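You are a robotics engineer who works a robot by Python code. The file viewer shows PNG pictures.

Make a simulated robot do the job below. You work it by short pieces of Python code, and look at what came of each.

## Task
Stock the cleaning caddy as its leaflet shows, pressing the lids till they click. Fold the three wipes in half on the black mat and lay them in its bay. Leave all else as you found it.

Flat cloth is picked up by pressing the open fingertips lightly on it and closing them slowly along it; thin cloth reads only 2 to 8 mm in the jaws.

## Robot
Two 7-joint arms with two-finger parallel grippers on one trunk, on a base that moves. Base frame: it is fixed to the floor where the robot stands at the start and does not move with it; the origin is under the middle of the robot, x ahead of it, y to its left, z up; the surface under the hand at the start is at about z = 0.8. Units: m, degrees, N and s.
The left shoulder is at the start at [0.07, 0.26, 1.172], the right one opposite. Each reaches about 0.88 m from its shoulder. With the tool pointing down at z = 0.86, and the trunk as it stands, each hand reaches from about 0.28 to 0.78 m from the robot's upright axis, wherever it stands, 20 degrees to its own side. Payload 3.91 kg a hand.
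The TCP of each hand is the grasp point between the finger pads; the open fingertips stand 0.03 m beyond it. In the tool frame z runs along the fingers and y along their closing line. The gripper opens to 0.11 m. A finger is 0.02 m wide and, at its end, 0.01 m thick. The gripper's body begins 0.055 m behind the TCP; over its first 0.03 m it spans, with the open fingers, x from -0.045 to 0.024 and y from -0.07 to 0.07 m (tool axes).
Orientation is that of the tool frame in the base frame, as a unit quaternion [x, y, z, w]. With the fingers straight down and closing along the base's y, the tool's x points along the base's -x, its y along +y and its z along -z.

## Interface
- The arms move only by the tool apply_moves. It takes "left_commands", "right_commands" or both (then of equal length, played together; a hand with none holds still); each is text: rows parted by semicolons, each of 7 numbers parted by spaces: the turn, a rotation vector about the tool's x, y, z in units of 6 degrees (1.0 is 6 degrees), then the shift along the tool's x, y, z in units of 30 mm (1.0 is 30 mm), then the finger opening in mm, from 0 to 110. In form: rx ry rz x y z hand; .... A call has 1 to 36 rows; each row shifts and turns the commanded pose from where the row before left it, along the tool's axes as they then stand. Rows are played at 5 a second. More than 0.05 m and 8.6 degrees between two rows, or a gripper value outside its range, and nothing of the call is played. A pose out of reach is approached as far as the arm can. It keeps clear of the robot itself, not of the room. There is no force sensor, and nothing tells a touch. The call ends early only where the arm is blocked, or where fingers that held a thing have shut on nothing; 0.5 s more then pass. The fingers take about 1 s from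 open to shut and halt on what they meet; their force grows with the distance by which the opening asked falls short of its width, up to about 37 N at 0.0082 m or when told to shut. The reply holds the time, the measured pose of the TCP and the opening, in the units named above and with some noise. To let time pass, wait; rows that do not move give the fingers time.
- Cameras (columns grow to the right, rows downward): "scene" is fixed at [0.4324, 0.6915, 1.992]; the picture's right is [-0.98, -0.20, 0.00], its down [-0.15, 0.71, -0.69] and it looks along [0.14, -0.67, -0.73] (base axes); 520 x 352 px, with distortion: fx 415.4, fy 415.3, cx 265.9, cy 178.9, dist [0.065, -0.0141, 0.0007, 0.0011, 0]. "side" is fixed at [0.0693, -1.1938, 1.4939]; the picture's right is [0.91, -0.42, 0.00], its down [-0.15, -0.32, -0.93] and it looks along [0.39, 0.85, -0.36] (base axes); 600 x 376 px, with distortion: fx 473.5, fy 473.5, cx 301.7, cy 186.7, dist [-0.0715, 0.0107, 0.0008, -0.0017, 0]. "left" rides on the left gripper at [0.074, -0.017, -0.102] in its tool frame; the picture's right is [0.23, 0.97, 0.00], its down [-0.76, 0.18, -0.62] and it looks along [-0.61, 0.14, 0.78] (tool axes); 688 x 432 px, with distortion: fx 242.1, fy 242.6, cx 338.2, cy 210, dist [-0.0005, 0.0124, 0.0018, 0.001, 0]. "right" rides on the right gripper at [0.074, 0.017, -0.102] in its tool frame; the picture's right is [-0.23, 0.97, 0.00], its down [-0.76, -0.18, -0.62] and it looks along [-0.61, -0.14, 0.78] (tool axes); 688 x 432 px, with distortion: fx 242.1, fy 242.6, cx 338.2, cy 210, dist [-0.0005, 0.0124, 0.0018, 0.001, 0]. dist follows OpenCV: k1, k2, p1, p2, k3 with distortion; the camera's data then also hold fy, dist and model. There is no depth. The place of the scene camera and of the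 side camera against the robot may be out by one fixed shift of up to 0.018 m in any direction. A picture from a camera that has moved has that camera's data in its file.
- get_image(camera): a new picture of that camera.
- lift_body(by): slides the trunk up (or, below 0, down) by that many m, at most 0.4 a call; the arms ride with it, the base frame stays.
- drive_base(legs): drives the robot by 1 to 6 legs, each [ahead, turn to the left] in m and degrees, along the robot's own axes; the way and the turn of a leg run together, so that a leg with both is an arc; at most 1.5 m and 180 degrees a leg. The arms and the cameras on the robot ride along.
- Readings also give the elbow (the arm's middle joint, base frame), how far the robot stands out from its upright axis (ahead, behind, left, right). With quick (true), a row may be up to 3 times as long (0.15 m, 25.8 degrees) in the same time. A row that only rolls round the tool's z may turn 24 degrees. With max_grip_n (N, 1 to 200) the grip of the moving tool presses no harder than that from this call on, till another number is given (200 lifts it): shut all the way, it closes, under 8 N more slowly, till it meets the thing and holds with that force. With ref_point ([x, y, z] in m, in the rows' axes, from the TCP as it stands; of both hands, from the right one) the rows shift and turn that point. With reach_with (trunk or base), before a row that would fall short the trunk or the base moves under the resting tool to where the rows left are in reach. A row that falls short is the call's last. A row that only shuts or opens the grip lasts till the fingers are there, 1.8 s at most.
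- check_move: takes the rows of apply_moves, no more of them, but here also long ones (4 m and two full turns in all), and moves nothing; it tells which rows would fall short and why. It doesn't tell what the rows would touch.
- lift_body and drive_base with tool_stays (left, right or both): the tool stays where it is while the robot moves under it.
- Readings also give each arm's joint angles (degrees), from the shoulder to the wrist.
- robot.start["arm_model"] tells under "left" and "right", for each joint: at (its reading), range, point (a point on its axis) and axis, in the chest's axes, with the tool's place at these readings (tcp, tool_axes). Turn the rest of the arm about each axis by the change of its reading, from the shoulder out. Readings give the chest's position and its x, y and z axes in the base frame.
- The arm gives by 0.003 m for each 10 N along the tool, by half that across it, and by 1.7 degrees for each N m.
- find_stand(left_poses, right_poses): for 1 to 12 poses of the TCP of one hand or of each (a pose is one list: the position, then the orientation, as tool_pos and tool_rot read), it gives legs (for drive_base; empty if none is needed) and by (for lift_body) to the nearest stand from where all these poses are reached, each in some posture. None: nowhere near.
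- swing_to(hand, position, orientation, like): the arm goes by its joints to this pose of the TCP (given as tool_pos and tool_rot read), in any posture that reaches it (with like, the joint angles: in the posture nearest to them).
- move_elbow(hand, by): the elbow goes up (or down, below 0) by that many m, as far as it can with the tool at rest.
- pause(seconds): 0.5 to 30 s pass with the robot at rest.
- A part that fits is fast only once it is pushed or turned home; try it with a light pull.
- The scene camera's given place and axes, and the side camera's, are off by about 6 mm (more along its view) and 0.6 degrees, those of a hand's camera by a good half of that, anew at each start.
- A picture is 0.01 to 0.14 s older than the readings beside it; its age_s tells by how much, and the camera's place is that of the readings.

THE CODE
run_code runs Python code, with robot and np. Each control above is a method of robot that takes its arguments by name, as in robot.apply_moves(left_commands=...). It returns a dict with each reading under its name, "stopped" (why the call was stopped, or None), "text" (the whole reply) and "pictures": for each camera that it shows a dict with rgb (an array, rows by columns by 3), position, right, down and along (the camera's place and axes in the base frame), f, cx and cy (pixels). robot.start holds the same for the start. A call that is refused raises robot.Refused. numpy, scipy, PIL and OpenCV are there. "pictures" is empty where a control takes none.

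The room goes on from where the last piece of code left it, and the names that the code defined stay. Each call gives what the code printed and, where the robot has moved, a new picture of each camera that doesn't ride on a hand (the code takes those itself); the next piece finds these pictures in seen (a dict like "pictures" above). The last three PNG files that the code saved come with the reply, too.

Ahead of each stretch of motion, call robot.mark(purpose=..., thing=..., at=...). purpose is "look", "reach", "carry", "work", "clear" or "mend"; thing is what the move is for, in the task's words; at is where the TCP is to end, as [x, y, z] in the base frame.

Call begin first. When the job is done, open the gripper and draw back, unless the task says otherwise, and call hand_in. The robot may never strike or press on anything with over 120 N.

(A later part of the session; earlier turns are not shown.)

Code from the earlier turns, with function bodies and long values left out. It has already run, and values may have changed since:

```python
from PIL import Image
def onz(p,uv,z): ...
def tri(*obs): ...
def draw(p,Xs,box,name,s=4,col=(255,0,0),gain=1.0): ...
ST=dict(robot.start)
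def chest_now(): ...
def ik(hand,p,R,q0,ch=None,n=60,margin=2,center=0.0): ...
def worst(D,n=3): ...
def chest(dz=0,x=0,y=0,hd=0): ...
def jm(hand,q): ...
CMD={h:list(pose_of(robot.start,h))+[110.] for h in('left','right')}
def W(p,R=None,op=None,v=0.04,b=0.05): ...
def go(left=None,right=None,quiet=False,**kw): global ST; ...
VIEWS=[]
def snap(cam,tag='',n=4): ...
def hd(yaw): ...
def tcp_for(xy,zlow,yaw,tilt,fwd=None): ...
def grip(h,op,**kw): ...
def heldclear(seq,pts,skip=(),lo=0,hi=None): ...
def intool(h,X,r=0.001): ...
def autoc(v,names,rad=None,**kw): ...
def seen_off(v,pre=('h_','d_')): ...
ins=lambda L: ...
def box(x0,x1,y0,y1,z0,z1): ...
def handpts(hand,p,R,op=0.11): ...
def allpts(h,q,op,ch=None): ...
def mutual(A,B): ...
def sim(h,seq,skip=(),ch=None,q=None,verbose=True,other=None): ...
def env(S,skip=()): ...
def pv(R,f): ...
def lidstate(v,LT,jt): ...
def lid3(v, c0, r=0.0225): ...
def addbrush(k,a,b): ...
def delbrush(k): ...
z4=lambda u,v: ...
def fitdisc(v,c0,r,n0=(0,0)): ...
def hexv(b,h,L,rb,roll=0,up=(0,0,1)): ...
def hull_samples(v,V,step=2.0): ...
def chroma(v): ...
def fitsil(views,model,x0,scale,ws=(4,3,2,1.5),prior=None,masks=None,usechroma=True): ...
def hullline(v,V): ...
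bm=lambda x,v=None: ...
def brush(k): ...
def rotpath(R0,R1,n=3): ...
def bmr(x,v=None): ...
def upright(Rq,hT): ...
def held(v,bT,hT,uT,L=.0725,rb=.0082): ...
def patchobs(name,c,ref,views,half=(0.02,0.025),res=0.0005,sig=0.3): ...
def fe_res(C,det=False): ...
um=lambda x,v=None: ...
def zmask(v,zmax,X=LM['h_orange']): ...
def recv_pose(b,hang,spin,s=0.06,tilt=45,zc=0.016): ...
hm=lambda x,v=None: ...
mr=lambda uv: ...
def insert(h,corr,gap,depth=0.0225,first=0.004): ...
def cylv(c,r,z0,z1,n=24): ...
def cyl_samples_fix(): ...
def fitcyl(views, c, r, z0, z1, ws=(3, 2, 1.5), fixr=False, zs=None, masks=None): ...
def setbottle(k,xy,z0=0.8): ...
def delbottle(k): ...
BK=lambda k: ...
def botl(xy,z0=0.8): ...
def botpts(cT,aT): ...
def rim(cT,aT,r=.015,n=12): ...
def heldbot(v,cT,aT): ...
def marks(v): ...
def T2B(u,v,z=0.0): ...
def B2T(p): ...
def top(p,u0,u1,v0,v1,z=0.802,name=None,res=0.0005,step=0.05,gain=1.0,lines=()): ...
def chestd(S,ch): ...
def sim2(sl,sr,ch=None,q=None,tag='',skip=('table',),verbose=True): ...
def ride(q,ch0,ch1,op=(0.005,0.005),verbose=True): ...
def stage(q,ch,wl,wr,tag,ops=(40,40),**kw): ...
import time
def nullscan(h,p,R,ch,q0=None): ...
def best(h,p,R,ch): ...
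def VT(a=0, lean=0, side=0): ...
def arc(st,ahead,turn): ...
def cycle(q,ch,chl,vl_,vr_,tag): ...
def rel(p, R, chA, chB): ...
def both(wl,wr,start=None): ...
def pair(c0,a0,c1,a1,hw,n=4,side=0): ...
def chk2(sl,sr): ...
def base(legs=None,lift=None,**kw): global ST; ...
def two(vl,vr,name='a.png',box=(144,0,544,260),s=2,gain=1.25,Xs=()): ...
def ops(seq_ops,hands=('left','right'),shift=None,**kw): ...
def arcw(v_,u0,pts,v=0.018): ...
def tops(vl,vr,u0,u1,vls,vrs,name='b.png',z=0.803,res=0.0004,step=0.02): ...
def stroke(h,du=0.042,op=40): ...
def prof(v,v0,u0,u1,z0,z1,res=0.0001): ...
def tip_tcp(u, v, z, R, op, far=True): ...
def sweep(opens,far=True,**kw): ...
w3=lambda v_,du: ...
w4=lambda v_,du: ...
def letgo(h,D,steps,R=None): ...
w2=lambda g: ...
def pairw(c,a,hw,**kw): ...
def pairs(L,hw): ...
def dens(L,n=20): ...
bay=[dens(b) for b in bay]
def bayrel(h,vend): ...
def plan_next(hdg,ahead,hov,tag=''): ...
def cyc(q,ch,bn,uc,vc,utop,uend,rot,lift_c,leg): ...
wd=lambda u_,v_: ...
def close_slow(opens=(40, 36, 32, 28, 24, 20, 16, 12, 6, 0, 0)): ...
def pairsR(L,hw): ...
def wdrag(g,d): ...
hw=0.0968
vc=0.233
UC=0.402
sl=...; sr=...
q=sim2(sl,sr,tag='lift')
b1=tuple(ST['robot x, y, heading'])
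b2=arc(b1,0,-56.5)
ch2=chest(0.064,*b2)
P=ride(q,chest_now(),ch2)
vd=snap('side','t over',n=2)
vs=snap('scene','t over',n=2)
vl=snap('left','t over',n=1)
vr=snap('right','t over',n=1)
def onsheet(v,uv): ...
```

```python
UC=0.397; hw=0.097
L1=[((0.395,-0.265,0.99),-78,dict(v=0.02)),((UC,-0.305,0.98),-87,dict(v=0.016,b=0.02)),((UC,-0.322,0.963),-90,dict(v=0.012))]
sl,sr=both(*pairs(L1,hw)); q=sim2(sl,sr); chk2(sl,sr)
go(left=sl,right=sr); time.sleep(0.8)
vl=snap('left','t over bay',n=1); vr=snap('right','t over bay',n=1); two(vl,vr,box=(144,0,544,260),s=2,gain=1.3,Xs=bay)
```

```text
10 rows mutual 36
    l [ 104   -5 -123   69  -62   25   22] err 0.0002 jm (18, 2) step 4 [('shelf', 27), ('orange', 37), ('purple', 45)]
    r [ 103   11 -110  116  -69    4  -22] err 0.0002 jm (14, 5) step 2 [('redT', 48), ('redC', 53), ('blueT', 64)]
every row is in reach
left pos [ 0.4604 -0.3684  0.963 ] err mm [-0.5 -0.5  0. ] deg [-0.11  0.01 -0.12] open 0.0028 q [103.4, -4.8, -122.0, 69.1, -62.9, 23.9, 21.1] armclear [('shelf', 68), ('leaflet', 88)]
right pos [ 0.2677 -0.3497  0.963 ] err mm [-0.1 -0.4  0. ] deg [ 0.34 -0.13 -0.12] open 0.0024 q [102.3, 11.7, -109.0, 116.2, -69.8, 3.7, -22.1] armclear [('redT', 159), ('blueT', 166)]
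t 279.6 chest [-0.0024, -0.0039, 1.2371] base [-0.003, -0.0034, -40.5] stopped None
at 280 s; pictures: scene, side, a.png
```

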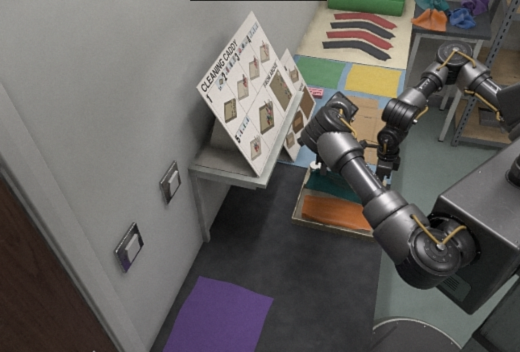

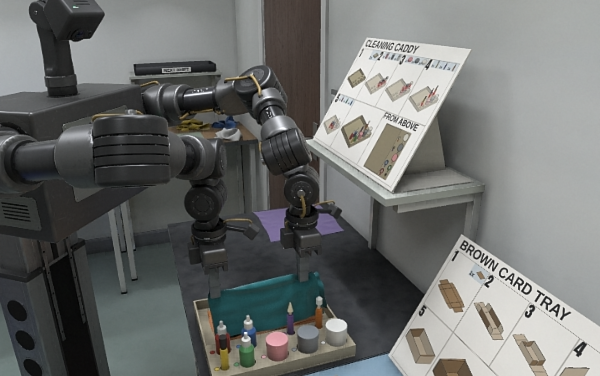

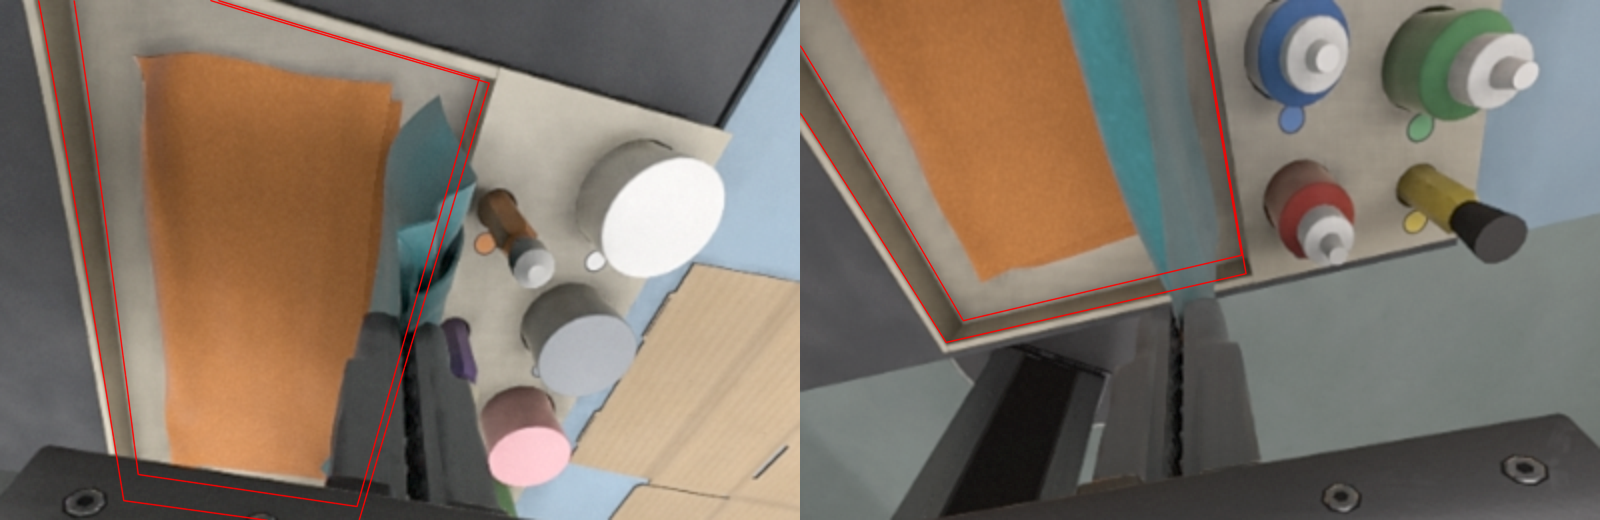

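```python
sl,sr=both(*pairs([((UC,-0.3215,0.946),-90,dict(v=0.012,b=0.008)),((UC,-0.272,0.893),-90,dict(v=0.02,b=0.02)),((UC,-0.223,0.847),-90,dict(v=0.018))],hw)); sim2(sl,sr)
go(left=sl,right=sr)
vl=snap('left','t in bay',n=2); vr=snap('right','t in bay',n=2); two(vl,vr,box=(144,0,644,260),s=1.6,gain=1.3)
Image.fromarray(np.hstack([top(v,0.25,0.58,-0.37,-0.16,z=0.811,res=0.0004,gain=1.2,step=0.02) for v in(vl,vr)])).save('b.png')
```

```text
10 rows mutual 40
    l [  94    8 -125   87  -55    5   25] err 0.0001 jm (18, 2) step 3 [('orange', 32), ('baywall', 32), ('shelf', 33)]
    r [  88   -4 -115  108  -67  -10  -15] err 0.0001 jm (14, 5) step 2 [('baywall', 18), ('redT', 44), ('redC', 44)]
left pos [ 0.4698 -0.2695  0.8471] err mm [-0.6 -0.2  0.1] deg [-0.22  0.13 -0.  ] open 0.0028 q [93.0, 8.3, -124.1, 87.1, -56.3, 4.6, 24.6] armclear [('shelf', 30), ('leaflet', 45)]
right pos [ 0.2769 -0.2513  0.8469] err mm [-0.3 -0.6 -0.1] deg [ 0.22 -0.13 -0.  ] open 0.0024 q [87.0, -3.5, -114.2, 107.8, -67.7, -10.1, -15.4] armclear [('baywall', 115), ('redT', 127)]
t 282.8 chest [-0.002, -0.0034, 1.2371] base [-0.003, -0.0034, -40.5] stopped None
at 283 s; pictures: scene, side, a.png, b.png
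```

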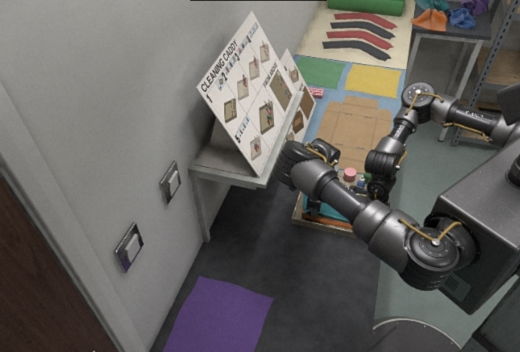

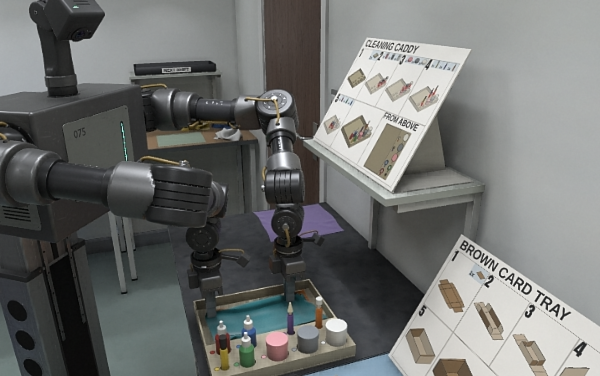

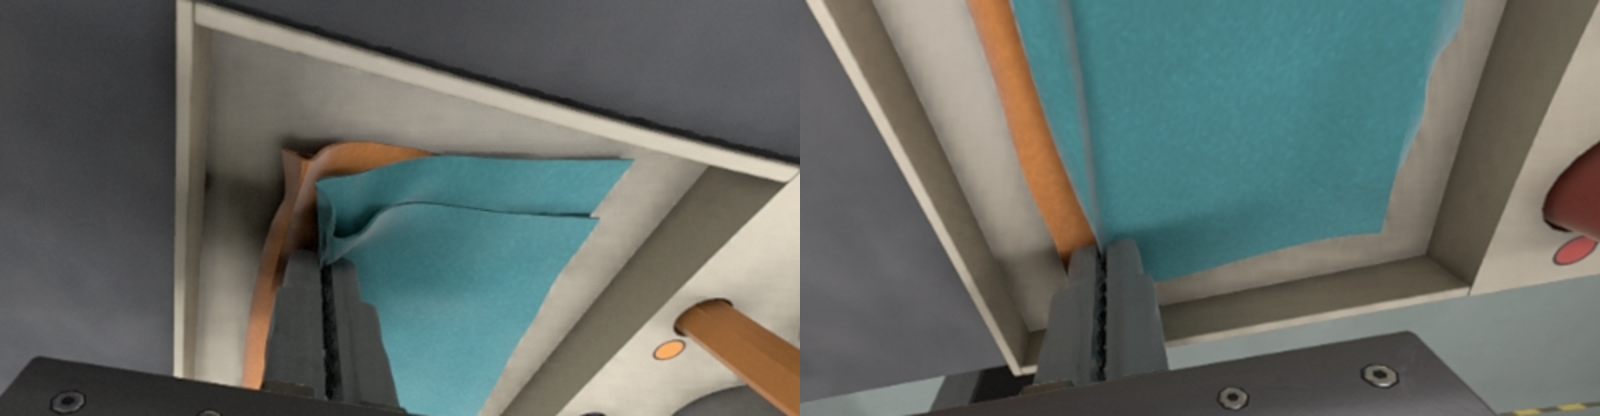

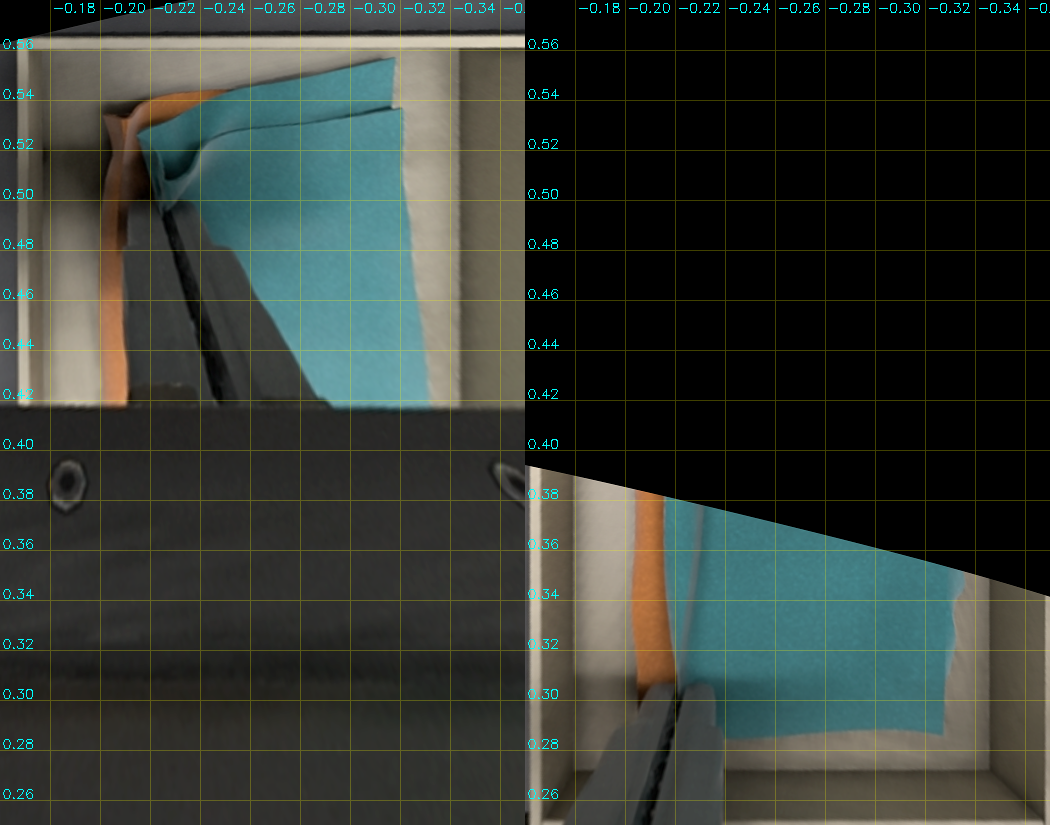

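```python
V={v['tag']+v['cam'][0]:v for v in VIEWS if v['cam'] in CMD}
for px in((279,17.5),(419,62.5)): print('leg foot',B2T(onz(V['t laidl'],np.array(px),0.0)).round(3))
draw(V['t hoverl'],[],(0,0,688,432),'a.png',2,gain=1.4)
b_=tuple(ST['robot x, y, heading'])
for adv in(0.06,0.10,0.14):
    for hdg in(5,10,15,20):
        bn=arc(arc(b_,0,hdg-b_[2]),adv,0); chn=chest(0.065,*bn); out=[]
        for h,p,q0_ in(('left',T2B(0.674,0.345,0.83),[91,20,-122,99,-58,-4,57]),('right',T2B(0.669,0.143,0.83),[89,-3,-119,100,-61,-6,-56])):
            q,e=ik(h,p,VT(),q0_,chn); out.append('%s %s e%.3f jm%.0f %s'%(h[0],q.round().astype(int),e,jm(h,q),worst(env(allpts(h,q,0.044,chn),('table',)),2)))
        print(adv,hdg,' | '.join(out))
```

```text
leg foot [0.3   0.368 0.   ]
leg foot [0.789 0.351 0.   ]
0.06 5 l [  86    5 -131   40  -57   27   34] e0.000 jm16 [('wall', 108), ('rails', 267)] | r [  86  -21 -145   36  -47   37  -95] e0.007 jm2 [('shelf', 43), ('rails', 64)]
0.06 10 l [  81   -9 -145   19  -54   44   33] e0.001 jm2 [('wall', 109), ('rails', 256)] | r [  86  -12 -133   42  -56   27 -100] e0.000 jm11 [('shelf', 26), ('leaflet', 46)]
0.06 15 l [  79  -16 -145   15  -55   48   33] e0.031 jm2 [('wall', 130), ('rails', 252)] | r [  88   -2 -129   56  -55   20  -96] e0.000 jm18 [('shelf', -2), ('leaflet', 15)]
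0.06 20 l [  79  -21 -145   15  -52   50   36] e0.062 jm2 [('wall', 150), ('rails', 254)] | r [  90    8 -128   66  -54   15  -92] e0.000 jm19 [('shelf', -15), ('leaflet', -5)]
0.1 5 l [  88   13 -125   60  -57   15   42] e0.000 jm22 [('wall', 110), ('rails', 280)] | r [  87  -17 -131   47  -57   23  -97] e0.000 jm6 [('shelf', 6), ('leaflet', 25)]
0.1 10 l [  87    3 -127   49  -58   21   38] e0.000 jm20 [('wall', 109), ('rails', 273)] | r [  89   -6 -127   60  -56   16  -93] e0.000 jm17 [('shelf', -18), ('leaflet', -3)]
0.1 15 l [  84  -10 -134   31  -58   31   33] e0.000 jm13 [('wall', 108), ('rails', 263)] | r [  90    3 -126   70  -55   12  -89] e0.000 jm21 [('leaflet', -23), ('shelf', -21)]
0.1 20 l [  80  -21 -145   18  -55   42   33] e0.011 jm2 [('wall', 120), ('rails', 257)] | r [  91   12 -126   78  -55    8  -86] e0.000 jm21 [('leaflet', -40), ('shelf', -15)]
0.14 5 l [  90   18 -124   75  -57    8   48] e0.000 jm23 [('wall', 108), ('rails', 288)] | r [  89  -12 -126   63  -57   14  -90] e0.000 jm11 [('shelf', -28), ('leaflet', -19)]
0.14 10 l [  89    9 -124   66  -58   12   45] e0.000 jm23 [('wall', 110), ('rails', 284)] | r [  90   -3 -125   73  -57    9  -86] e0.000 jm20 [('leaflet', -41), ('shelf', -23)]
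0.14 15 l [  87   -2 -125   55  -59   17   42] e0.000 jm21 [('wall', 110), ('rails', 278)] | r [  91    6 -125   82  -56    5  -82] e0.000 jm22 [('leaflet', -59), ('shelf', -17)]
0.14 20 l [  85  -14 -130   39  -60   25   36] e0.000 jm9 [('wall', 109), ('rails', 269)] | r [  92   15 -125   89  -55    2  -80] e0.000 jm22 [('leaflet', -57), ('shelf', -12)]
at 283 s; pictures: a.png
```

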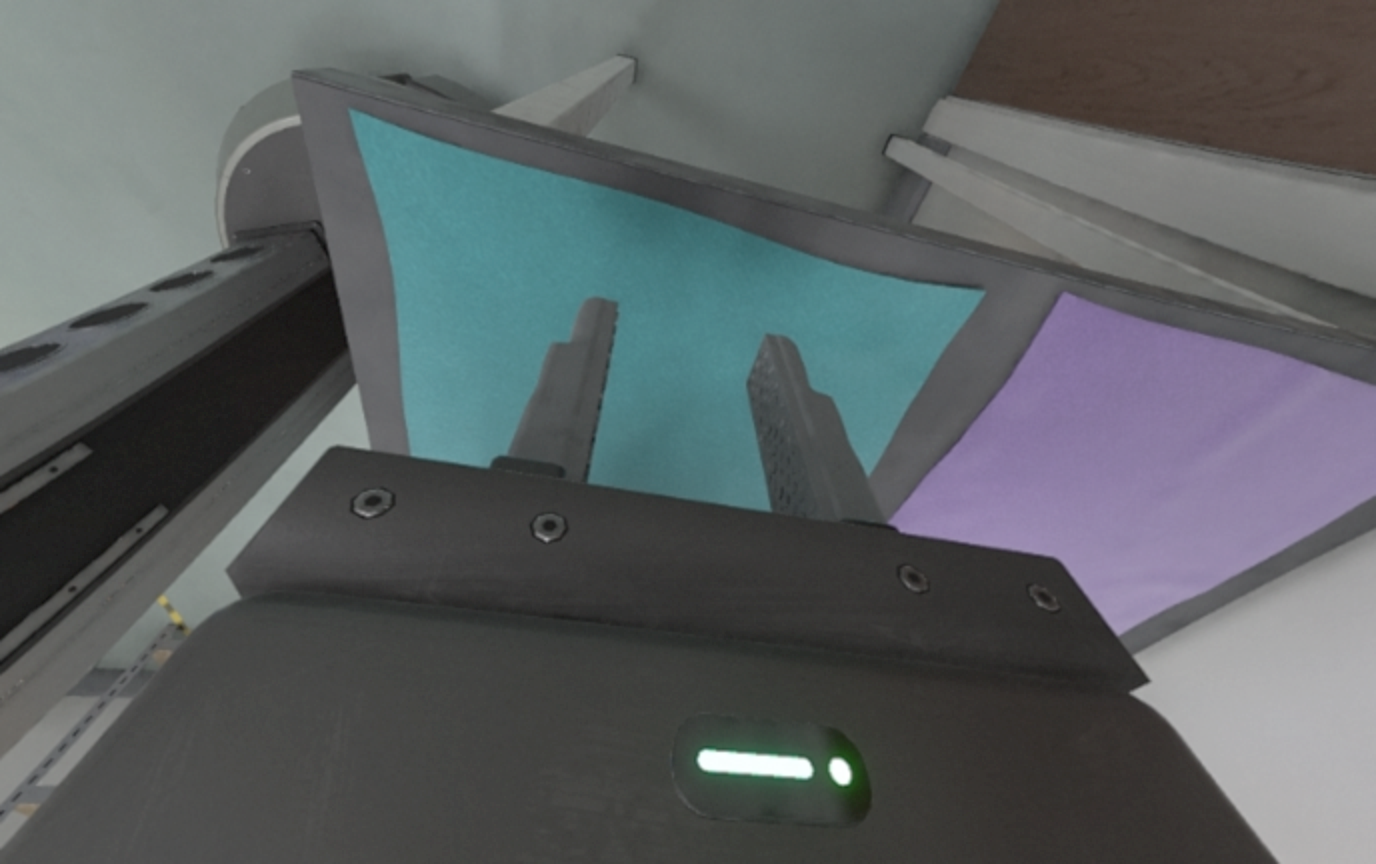

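```python
def bayrel(h,vend):
    st2=((0.001,0,7),(0.006,0.001,11),(0.013,0.003,14),(0.019,0.006,14),(0.019,0.016,14),(0.014,0.032,14))
    return letgo(h,T2B(0,1),st2)
def plan_next(hdg,hov,op=44):
    b_=tuple(ST['robot x, y, heading']); ch0=chest_now(); bn=arc(b_,0,hdg-b_[2]); chn=chest(0.065,*bn); S={}
    for h,(u_,v_) in zip(('left','right'),hov):
        s_=bayrel(h,0); ph,Rh=rel(T2B(u_,v_,0.897),VT(),ch0,chn); p=s_[-1][0]
        S[h]=(s_,[W(p+(ph-p)*0.15+[0,0,0.014],op=14,v=0.03,b=0.03),W(ph,Rh,op,v=0.035)])
    a,b=both(S['left'][1],S['right'][1],start={h:S[h][0][-1] for h in S})
    sl,sr=S['left'][0]+a,S['right'][0]+b
    q=sim2(sl,sr,tag='leave'); ride(q,ch0,chn,op=(op/1000,op/1000)); return sl,sr,q,bn,chn
for hdg in(6,10,14):
    print('=====',hdg); sl,sr,q,bn,chn=plan_next(hdg,((0.39,0.29),(0.39,0.09)),14)
    q=stage(q,chn,*pairs([((0.55,0.245,0.86),0,{}),((0.572,0.245,0.83),0,{})],0.101),'press',ops=(14,14))
    q=stage(q,chn,*pairs([((0.43,0.24,0.83),0,{}),((0.48,0.24,0.85),0,{}),((0.53,0.24,0.83),0,{})],0.101),'drag')
    q=stage(q,chn,*pairs([((0.5,0.24,0.91),0,{}),((0.44,0.24,0.953),0,{}),((0.335,0.24,0.836),0,{})],0.101),'fold')
```

```text
===== 6
leave 15 rows mutual 27
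    l [  98   28 -120  117  -63   -5   75] err 0.0001 jm (21, 5) step 8 [('baywall', 8), ('shelf', 29), ('leaflet', 44)]
    r [  96   -5 -113  105  -66    0  -60] err 0.0001 jm (14, 5) step 8 [('baywall', 9), ('red', 92), ('redC', 93)]
ride [('r:baywall', 35), ('l:shelf', 47), ('r:table', 67), ('l:table', 67)]
press 8 rows mutual 46
    l [  89   13 -127   59  -56   17   40] err 0.0002 jm (20, 3) step 11 [('wall', 211), ('chest', 275), ('shelf', 288)]
    r [  85  -19 -131   41  -58   25  -99] err 0.0002 jm (4, 2) step 13 [('shelf', 90), ('leaflet', 107), ('rails', 117)]
drag 8 rows mutual 48
    l [  90   20 -124   74  -57    8   46] err 0.0002 jm (21, 3) step 11 [('wall', 223), ('shelf', 292), ('rails', 296)]
    r [  87  -14 -123   58  -60   14  -92] err 0.0001 jm (5, 2) step 11 [('shelf', 90), ('leaflet', 110), ('rails', 118)]
fold 10 rows mutual 48
    l [  90   38 -124  121  -60  -17   67] err 0.0002 jm (18, 5) step 10 [('chest', 255), ('wall', 257), ('shelf', 302)]
    r [  86  -16 -115   96  -67   -7  -58] err 0.0001 jm (7, 2) step 8 [('shelf', 92), ('leaflet', 112), ('rails', 119)]
===== 10
leave 14 rows mutual 30
    l [  98   23 -119  113  -64   -3   72] err 0.0001 jm (20, 5) step 8 [('baywall', 8), ('shelf', 29), ('leaflet', 44)]
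    r [  95   -1 -113  109  -66   -2  -56] err 0.0001 jm (14, 5) step 9 [('baywall', 9), ('blueT', 84), ('caddy', 85)]
ride [('r:baywall', 36), ('l:baywall', 49), ('l:shelf', 52), ('r:table', 67)]
press 8 rows mutual 46
    l [  87    6 -128   51  -57   21   37] err 0.0002 jm (19, 3) step 12 [('wall', 211), ('chest', 282), ('shelf', 283)]
    r [  87  -11 -127   52  -58   19  -95] err 0.0002 jm (12, 2) step 12 [('shelf', 73), ('leaflet', 90), ('rails', 101)]
drag 8 rows mutual 48
    l [  89   13 -123   68  -58   11   43] err 0.0002 jm (20, 3) step 12 [('wall', 222), ('chest', 287), ('shelf', 288)]
    r [  88   -7 -122   65  -60   10  -88] err 0.0001 jm (13, 2) step 9 [('shelf', 71), ('leaflet', 90), ('rails', 102)]
fold 10 rows mutual 48
    l [  90   33 -122  117  -61  -14   65] err 0.0002 jm (17, 5) step 10 [('wall', 258), ('chest', 260), ('shelf', 299)]
    r [  86  -12 -115  100  -67   -8  -54] err 0.0001 jm (11, 2) step 7 [('shelf', 72), ('leaflet', 92), ('rails', 105)]
===== 14
leave 14 rows mutual 32
    l [  97   18 -118  109  -64   -2   69] err 0.0002 jm (20, 5) step 8 [('baywall', 8), ('shelf', 29), ('leaflet', 44)]
    r [  95    3 -114  113  -67   -4  -53] err 0.0001 jm (14, 5) step 8 [('baywall', 9), ('redT', 65), ('caddy', 66)]
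ride [('r:baywall', 35), ('l:baywall', 36), ('l:shelf', 50), ('l:leaflet', 56)]
press 8 rows mutual 46
    l [  85   -3 -131   40  -57   27   33] err 0.0002 jm (16, 3) step 14 [('wall', 210), ('chest', 265), ('shelf', 277)]
    r [  88   -4 -124   60  -59   14  -92] err 0.0000 jm (18, 5) step 11 [('shelf', 57), ('leaflet', 73), ('rails', 84)]
drag 8 rows mutual 48
    l [  87    7 -122   60  -60   13   39] err 0.0002 jm (19, 3) step 14 [('wall', 221), ('chest', 271), ('shelf', 283)]
    r [  88   -1 -121   72  -60    7  -85] err 0.0001 jm (20, 2) step 9 [('shelf', 52), ('leaflet', 71), ('rails', 85)]
fold 10 rows mutual 48
    l [  88   29 -119  113  -63  -13   62] err 0.0001 jm (15, 5) step 10 [('wall', 257), ('chest', 267), ('shelf', 295)]
    r [  86   -8 -115  104  -67  -10  -50] err 0.0002 jm (14, 5) step 7 [('shelf', 53), ('leaflet', 71), ('rails', 91)]
at 283 s; pictures: none, as the robot has not moved
```

```python
sl,sr,q,bn,chn=plan_next(11,((0.40,0.305),(0.40,0.103)),14); chk2(sl,sr)
robot.mark(purpose='clear',thing='folded teal wipe',at=sl[-1][0].tolist())
go(left=sl,right=sr)
vl=snap('left','t left in bay',n=2); vr=snap('right','t left in bay',n=2); vd=snap('side','t left in bay',n=4)
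Image.fromarray(np.hstack([top(v,0.25,0.58,-0.37,-0.16,z=0.811,res=0.0004,gain=1.2,step=0.02) for v in(vl,vr)])).save('b.png')
draw(vd,[],(185,270,365,376),'a.png',7,gain=1.2);
```

```text
leave 14 rows mutual 31
    l [  98   23 -119  110  -63   -2   68] err 0.0002 jm (21, 5) step 8 [('baywall', 8), ('shelf', 29), ('leaflet', 44)]
    r [  96   -1 -114  106  -66   -1  -58] err 0.0002 jm (14, 5) step 9 [('baywall', 9), ('blueT', 77), ('caddy', 80)]
ride [('r:baywall', 36), ('l:shelf', 36), ('l:baywall', 44), ('l:leaflet', 56)]
every row is in reach
left pos [ 0.4752 -0.1756  0.897 ] err mm [ 0.  -0.2 -0.3] deg [-0.21 -0.09  0.03] open 0.014 q [97.6, 23.5, -118.8, 109.8, -63.3, -2.1, 67.6] armclear [('shelf', 51), ('leaflet', 66)]
right pos [ 0.305  -0.2844  0.8975] err mm [-0.2  0.2  0.2] deg [ 0.04 -0.13  0.06] open 0.0143 q [95.5, -1.3, -113.5, 106.0, -65.8, -1.1, -57.7] armclear [('blueT', 135), ('redT', 136)]
t 286.2 chest [-0.0021, -0.0037, 1.2369] base [-0.003, -0.0034, -40.5] stopped None
at 286 s; pictures: scene, side, b.png, a.png
```

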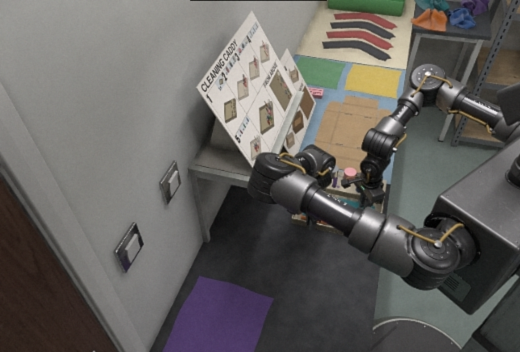

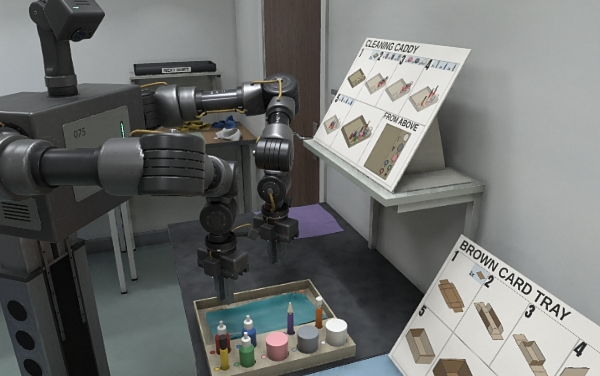

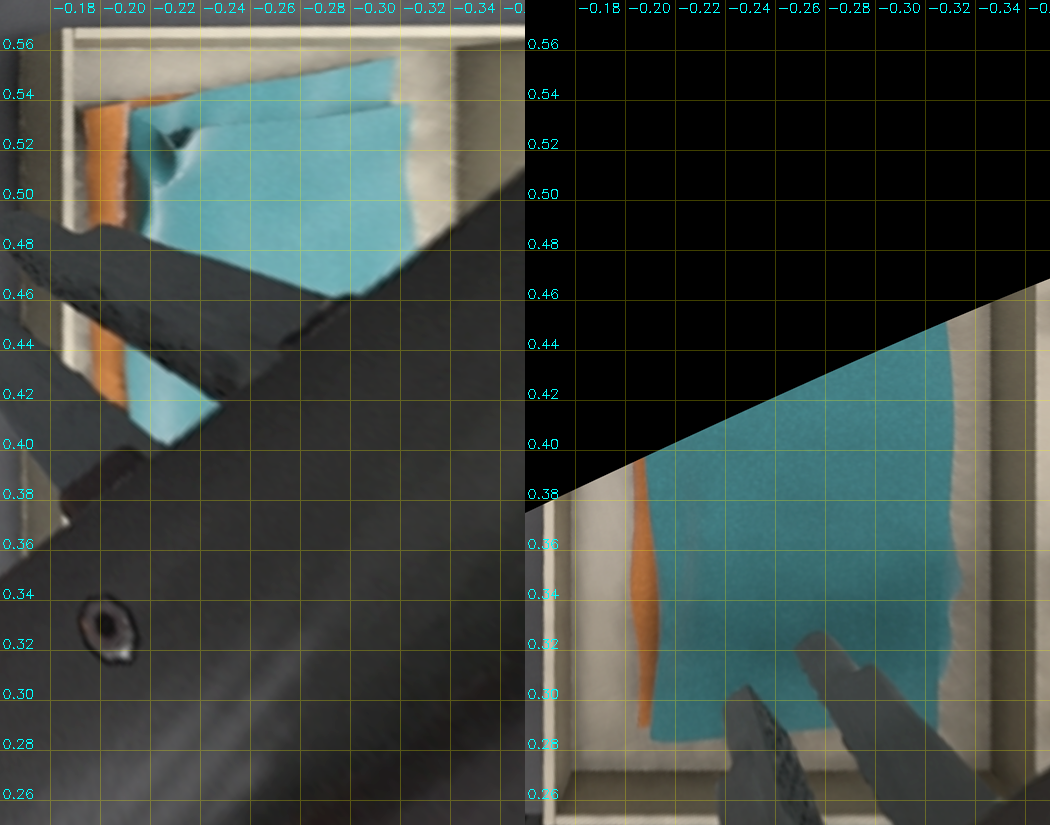

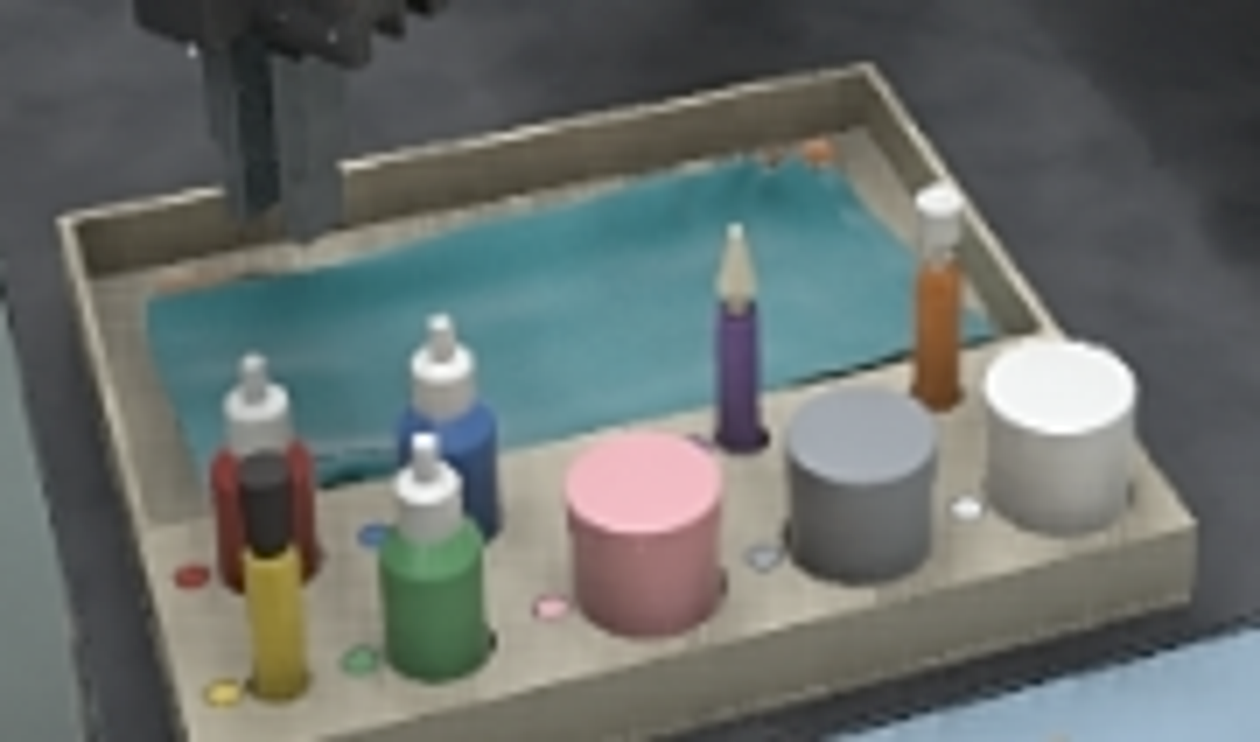

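```python
robot.mark(purpose='reach',thing='purple wipe',at=T2B(0.572,0.345,0.83).tolist())
base([[0,51.5]])
vl=snap('left','p hover',n=2); vr=snap('right','p hover',n=2)
hw=0.101
sl,sr=both([W(T2B(0.555,0.343,0.86),VT(),14,b=0.025),W(T2B(0.5725,0.345,0.8375),v=0.015,b=0.003),W(T2B(0.5725,0.345,0.8298),v=0.004)],[W(T2B(0.55,0.141,0.86),VT(),14,b=0.025),W(T2B(0.5675,0.145,0.8375),v=0.015,b=0.003),W(T2B(0.5675,0.145,0.8298),v=0.004)])
sim2(sl,sr); chk2(sl,sr)
tops(vl,vr,0.45,0.83,(0.15,0.42),(0.05,0.28),z=0.8015,res=0.0005)
```

```text
base [-0.0038, -0.0029, 11.0] chest [-0.0022, -0.0036, 1.2369] stopped None t 289.1 [array([0.3997, 0.3058, 0.8972]), array([0.401 , 0.1035, 0.8973])]
 9 rows mutual 46
    l [  87    4 -128   48  -57   22   35] err 0.0002 jm (19, 3) step 13 [('wall', 210), ('chest', 278), ('shelf', 280)]
    r [  87   -9 -126   56  -58   17  -93] err 0.0001 jm (14, 2) step 11 [('shelf', 69), ('leaflet', 86), ('rails', 97)]
every row is in reach
at 289 s; pictures: scene, side, b.png
```

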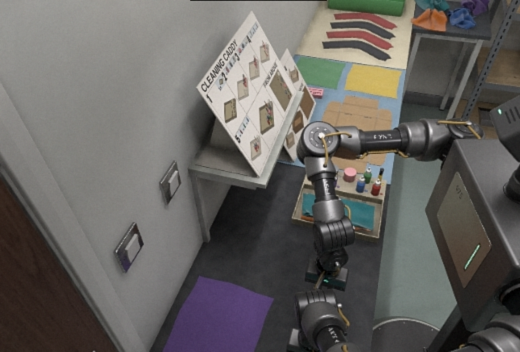

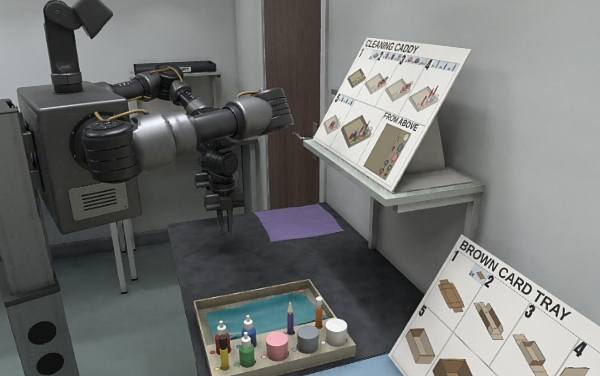

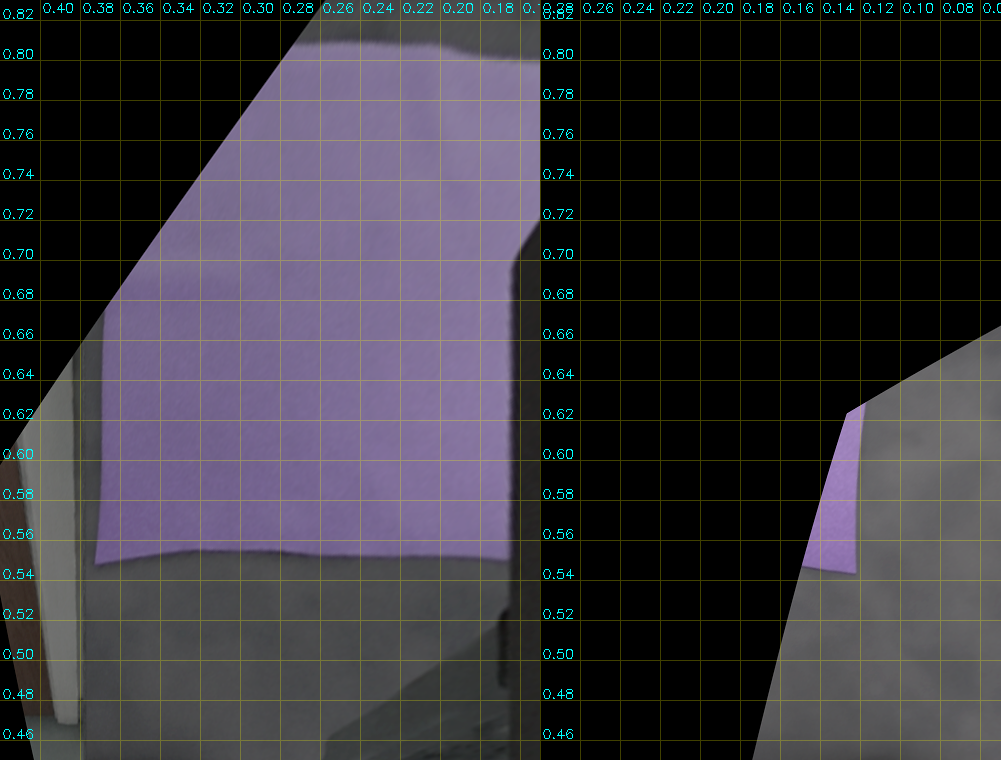

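```python
go(left=sl,right=sr)
robot.mark(purpose='work',thing='purple wipe (slide it within reach)',at=(CMD['left'][0]+T2B(-0.15,-0.012)).tolist())
dv=T2B(-0.15,-0.012)
a1,b1_=both(*[[W(CMD[h][0]+dv,v=0.018)] for h in('left','right')])
pe={'left':a1[-1],'right':b1_[-1]}
a2,b2_=both(*[[W(pe[h][0]+[0,0,0.022],v=0.012,b=0.012),W(pe[h][0]+T2B(0.06,0,0.04),op=44,v=0.025,b=0.02),W(pe[h][0]+T2B(0.10,0,0.04),v=0.025)] for h in('left','right')],start=pe)
sim2(a1+a2,b1_+b2_)
go(left=a1,right=b1_)
robot.mark(purpose='reach',thing='purple wipe (its middle line)',at=(pe['left'][0]+T2B(0.104,0)).tolist())
go(left=a2,right=b2_)
vl=snap('left','p dragged',n=2); vr=snap('right','p dragged',n=2)
tops(vl,vr,0.36,0.70,(0.2,0.42),(0.07,0.27),z=0.8015)
```

```text
left pos [0.6031 0.2889 0.8317] err mm [0.2 0.4 1.9] deg [-0.08 -0.08 -0.01] open 0.014 q [85.9, 3.9, -125.3, 46.5, -59.8, 20.4, 32.9] armclear [('table', 129), ('wall', 210)]
right pos [0.5786 0.0895 0.8315] err mm [-0.2 -0.4  1.7] deg [-0.01 -0.16  0.07] open 0.0143 q [87.4, -8.8, -125.6, 55.6, -58.5, 16.7, -93.4] armclear [('shelf', 71), ('leaflet', 94)]
t 291.2 chest [-0.0031, -0.0037, 1.2371] base [-0.0039, -0.0029, 10.9] stopped None
 17 rows mutual 46
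    l [  91   14 -118   72  -64    9   44] err 0.0002 jm (20, 5) step 7 [('wall', 220), ('chest', 283), ('shelf', 285)]
    r [  92   -3 -118   76  -63    9  -83] err 0.0002 jm (15, 2) step 5 [('shelf', 66), ('leaflet', 85), ('rails', 98)]
left pos [0.4539 0.2903 0.8316] err mm [ 1.4 -0.7  1.8] deg [-0.09 -0.24 -0.01] open 0.0136 q [88.2, 24.2, -118.1, 96.8, -61.3, -5.1, 55.1] armclear [('table', 129), ('shelf', 344)]
right pos [0.4293 0.0923 0.8315] err mm [ 1.  -0.1  1.7] deg [ 0.07 -0.25  0.07] open 0.0143 q [87.2, -5.4, -117.2, 90.9, -63.1, -3.4, -67.3] armclear [('shelf', 67), ('leaflet', 86)]
t 293.7 chest [-0.0023, -0.0037, 1.2377] base [-0.0038, -0.0029, 10.9] stopped None
left pos [0.5524 0.281  0.8698] err mm [ 0.4 -0.4  0. ] deg [-0.17 -0.15 -0.01] open 0.0437 q [90.9, 14.2, -116.8, 72.3, -64.5, 8.6, 43.3] armclear [('table', 167), ('wall', 262)]
right pos [0.5275 0.0826 0.8699] err mm [-0.4 -0.2  0.1] deg [-0.01 -0.16  0.23] open 0.043 q [92.0, -3.0, -118.0, 76.3, -63.0, 8.2, -82.7] armclear [('shelf', 68), ('leaflet', 85)]
t 295.6 chest [-0.0025, -0.0033, 1.2378] base [-0.0039, -0.0029, 10.9] stopped None
at 296 s; pictures: scene, side, b.png
```

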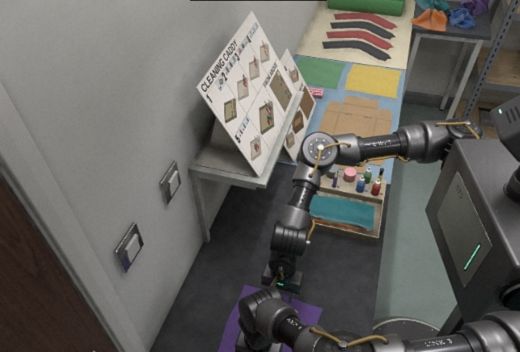

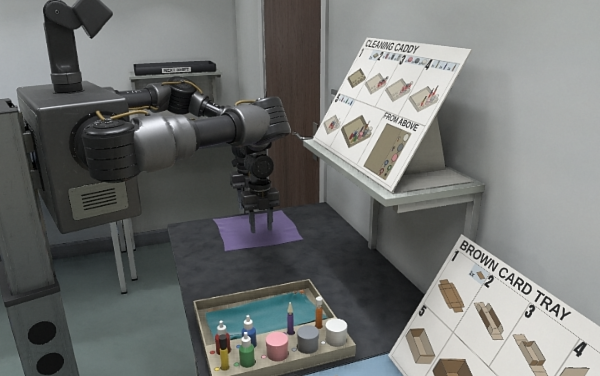

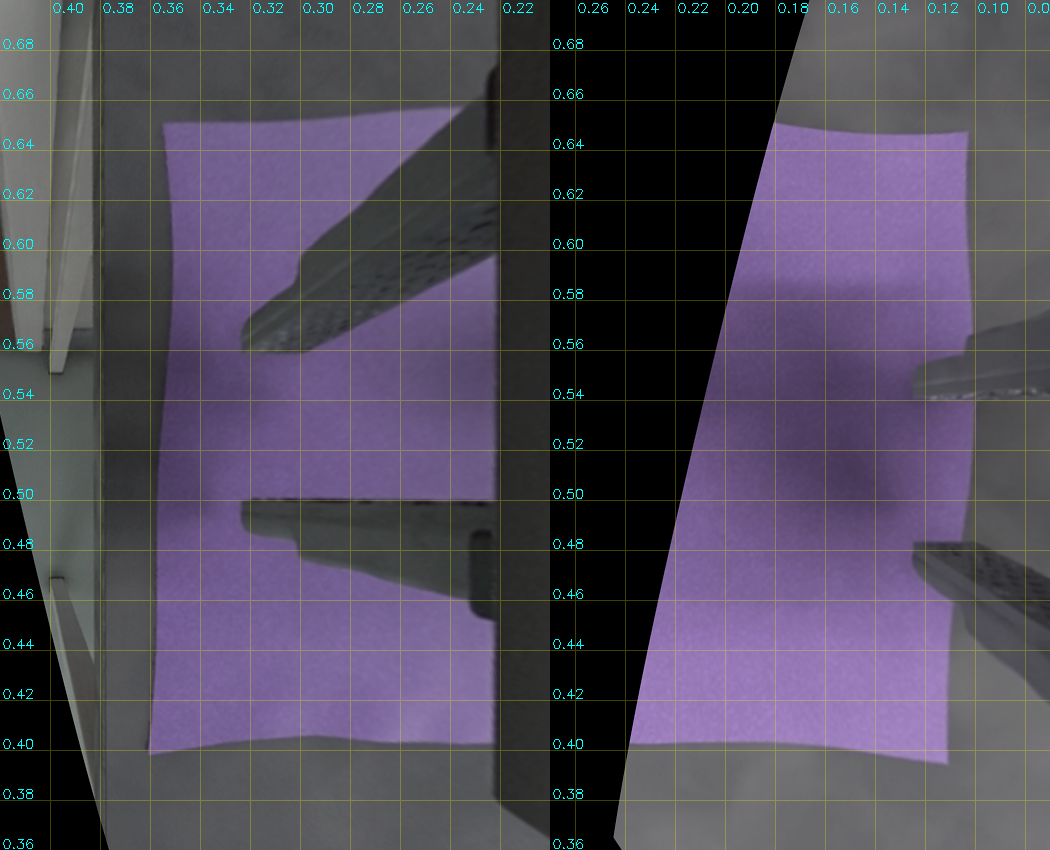

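```python
vl_,vr_=0.329,0.127; hw=0.101; vc=0.228
wd=lambda u_,v_:[W(T2B(u_,v_,0.8375),VT(),39,v=0.018,b=0.002),W(T2B(u_,v_,0.8304),v=0.004)]
sl,sr=both(wd(0.5262,vl_),wd(0.5228,vr_))
go(left=sl,right=sr)
close_slow((35,31,27,23,19,15,11,6,0,0))
vl=snap('left','p pinch',n=2); vr=snap('right','p pinch',n=2); two(vl,vr,box=(244,60,444,220),s=4,gain=1.4)
tops(vl,vr,0.38,0.68,(0.2,0.40),(0.07,0.27),z=0.8015)
```

```text
left pos [0.5555 0.2769 0.8316] err mm [ 0.2 -0.2  1.2] deg [-0.01 -0.16 -0.01] open 0.0388 q [86.7, 11.9, -118.1, 66.9, -62.0, 7.7, 41.1] armclear [('table', 129), ('wall', 258)]
right pos [0.5326 0.0763 0.8314] err mm [ 0. -0.  1.] deg [ 0.08 -0.08  0.23] open 0.0374 q [87.9, -3.4, -120.5, 72.1, -60.2, 6.8, -85.6] armclear [('shelf', 62), ('leaflet', 81)]
t 297.1 chest [-0.003, -0.0036, 1.2378] base [-0.0039, -0.0029, 10.9] stopped None
left pos [0.5557 0.2764 0.8316] err mm [ 0.4 -0.7  1.4] deg [ 0.16 -0.01 -0.34] open 0.0021 q [86.7, 11.6, -118.1, 66.6, -62.2, 7.9, 40.9] armclear [('table', 129), ('wall', 256)]
right pos [0.532  0.0766 0.8315] err mm [-0.6  0.3  1.3] deg [ 0.08 -0.08  0.23] open 0.0021 q [87.9, -3.4, -120.4, 72.3, -60.2, 6.8, -85.5] armclear [('shelf', 61), ('leaflet', 81)]
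t 301.1 chest [-0.0028, -0.0036, 1.2378] base [-0.0038, -0.0029, 10.9] stopped None
at 301 s; pictures: scene, side, a.png, b.png
```

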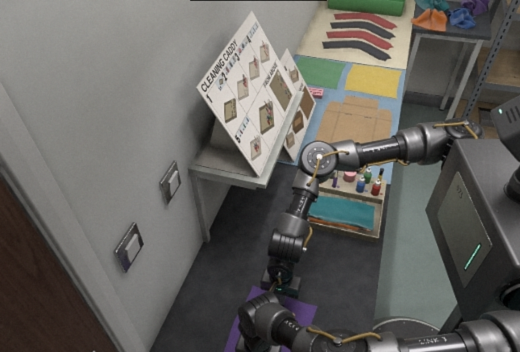

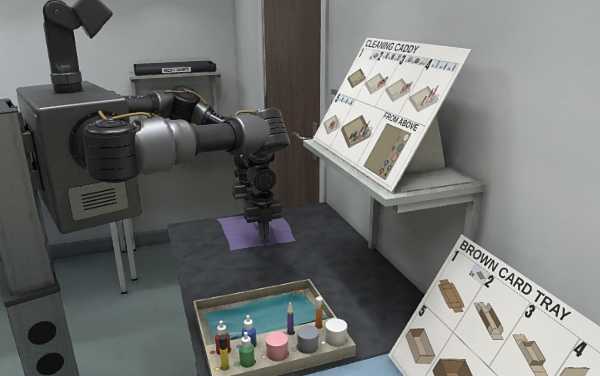

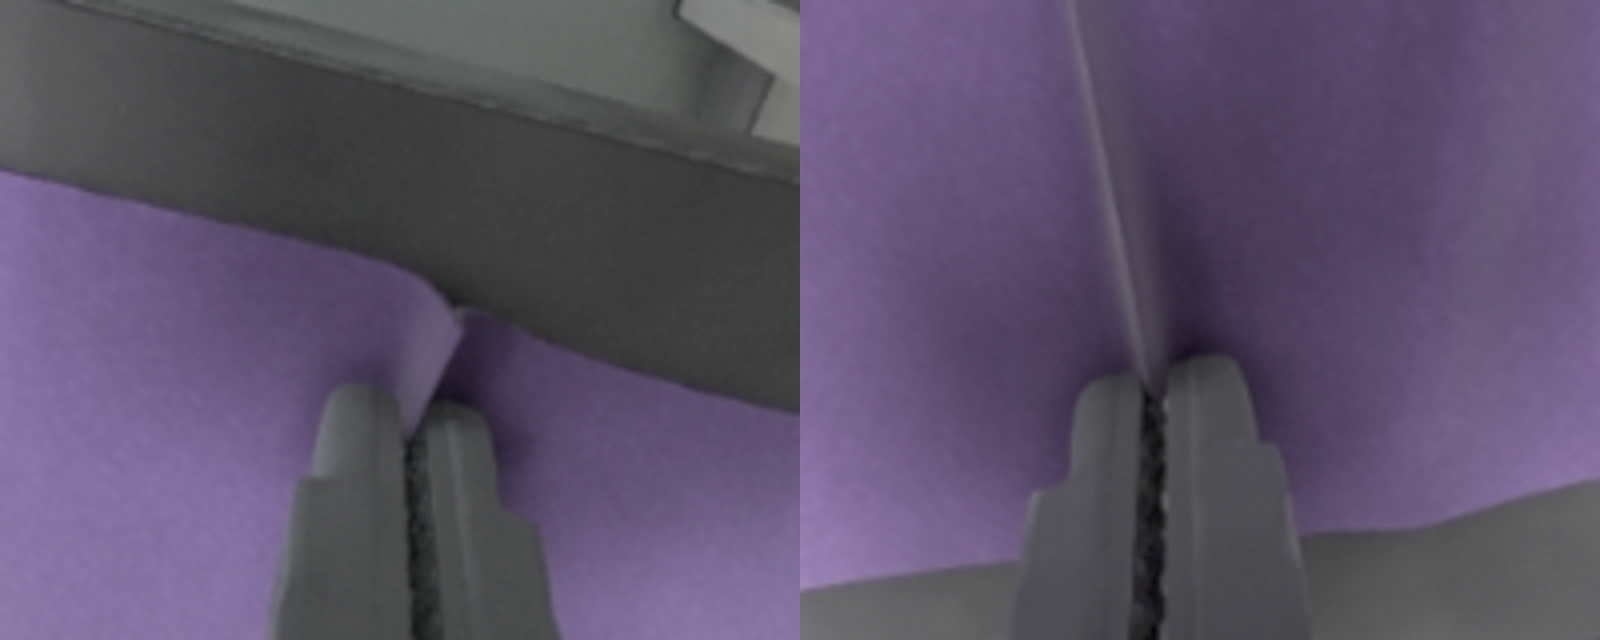

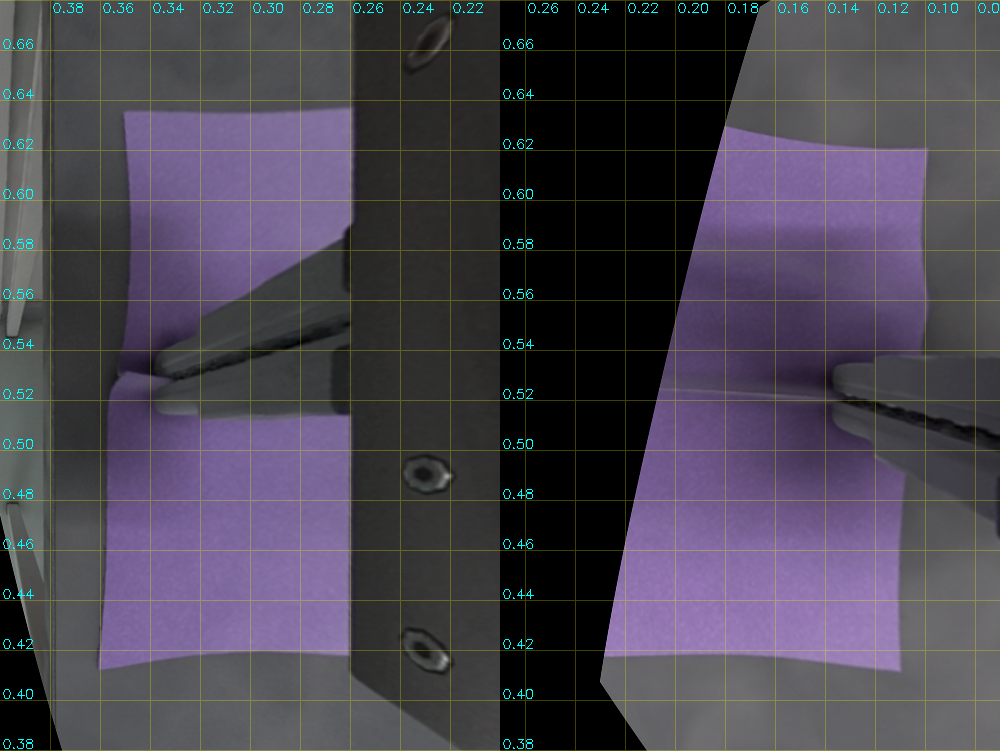

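```python
robot.mark(purpose='work',thing='purple wipe (fold in half on the mat)',at=T2B(0.345,vl_,0.8365).tolist())
sl,sr=both(*pairs([((0.517,vc,0.87),0,dict(v=0.02,b=0.02)),((0.485,vc,0.922),0,dict(v=0.02,b=0.02)),((0.452,vc,0.951),0,dict(v=0.014))],hw)); sim2(sl,sr)
go(left=sl,right=sr); time.sleep(0.6)
vl=snap('left','p hang',n=1); vr=snap('right','p hang',n=1); two(vl,vr,box=(244,40,444,220),s=4,gain=1.4)
vd=snap('side','p hang',n=1); draw(vd,[],(180,170,300,270),'b.png',7,gain=1.3);
```

```text
9 rows mutual 48
    l [  99   24 -111   98  -72    6   57] err 0.0001 jm (12, 5) step 4 [('wall', 259), ('shelf', 289), ('rails', 296)]
    r [ 100   -1 -109   96  -70    8  -67] err 0.0002 jm (14, 5) step 3 [('shelf', 62), ('leaflet', 81), ('rails', 97)]
left pos [0.4819 0.2838 0.9508] err mm [ 0.4 -0.4 -0.2] deg [ 0.08  0.08 -0.18] open 0.0021 q [102.2, 23.3, -114.1, 99.2, -69.5, 8.1, 58.1] armclear [('table', 248), ('shelf', 316)]
right pos [0.4621 0.0835 0.9508] err mm [ 0.   0.4 -0.2] deg [-0.01 -0.16  0.23] open 0.0021 q [100.5, -0.5, -108.5, 96.3, -70.4, 8.4, -67.0] armclear [('shelf', 95), ('leaflet', 107)]
t 303.6 chest [-0.0021, -0.0037, 1.2308] base [-0.0038, -0.0029, 10.9] stopped None
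at 304 s; pictures: scene, side, a.png, b.png
```

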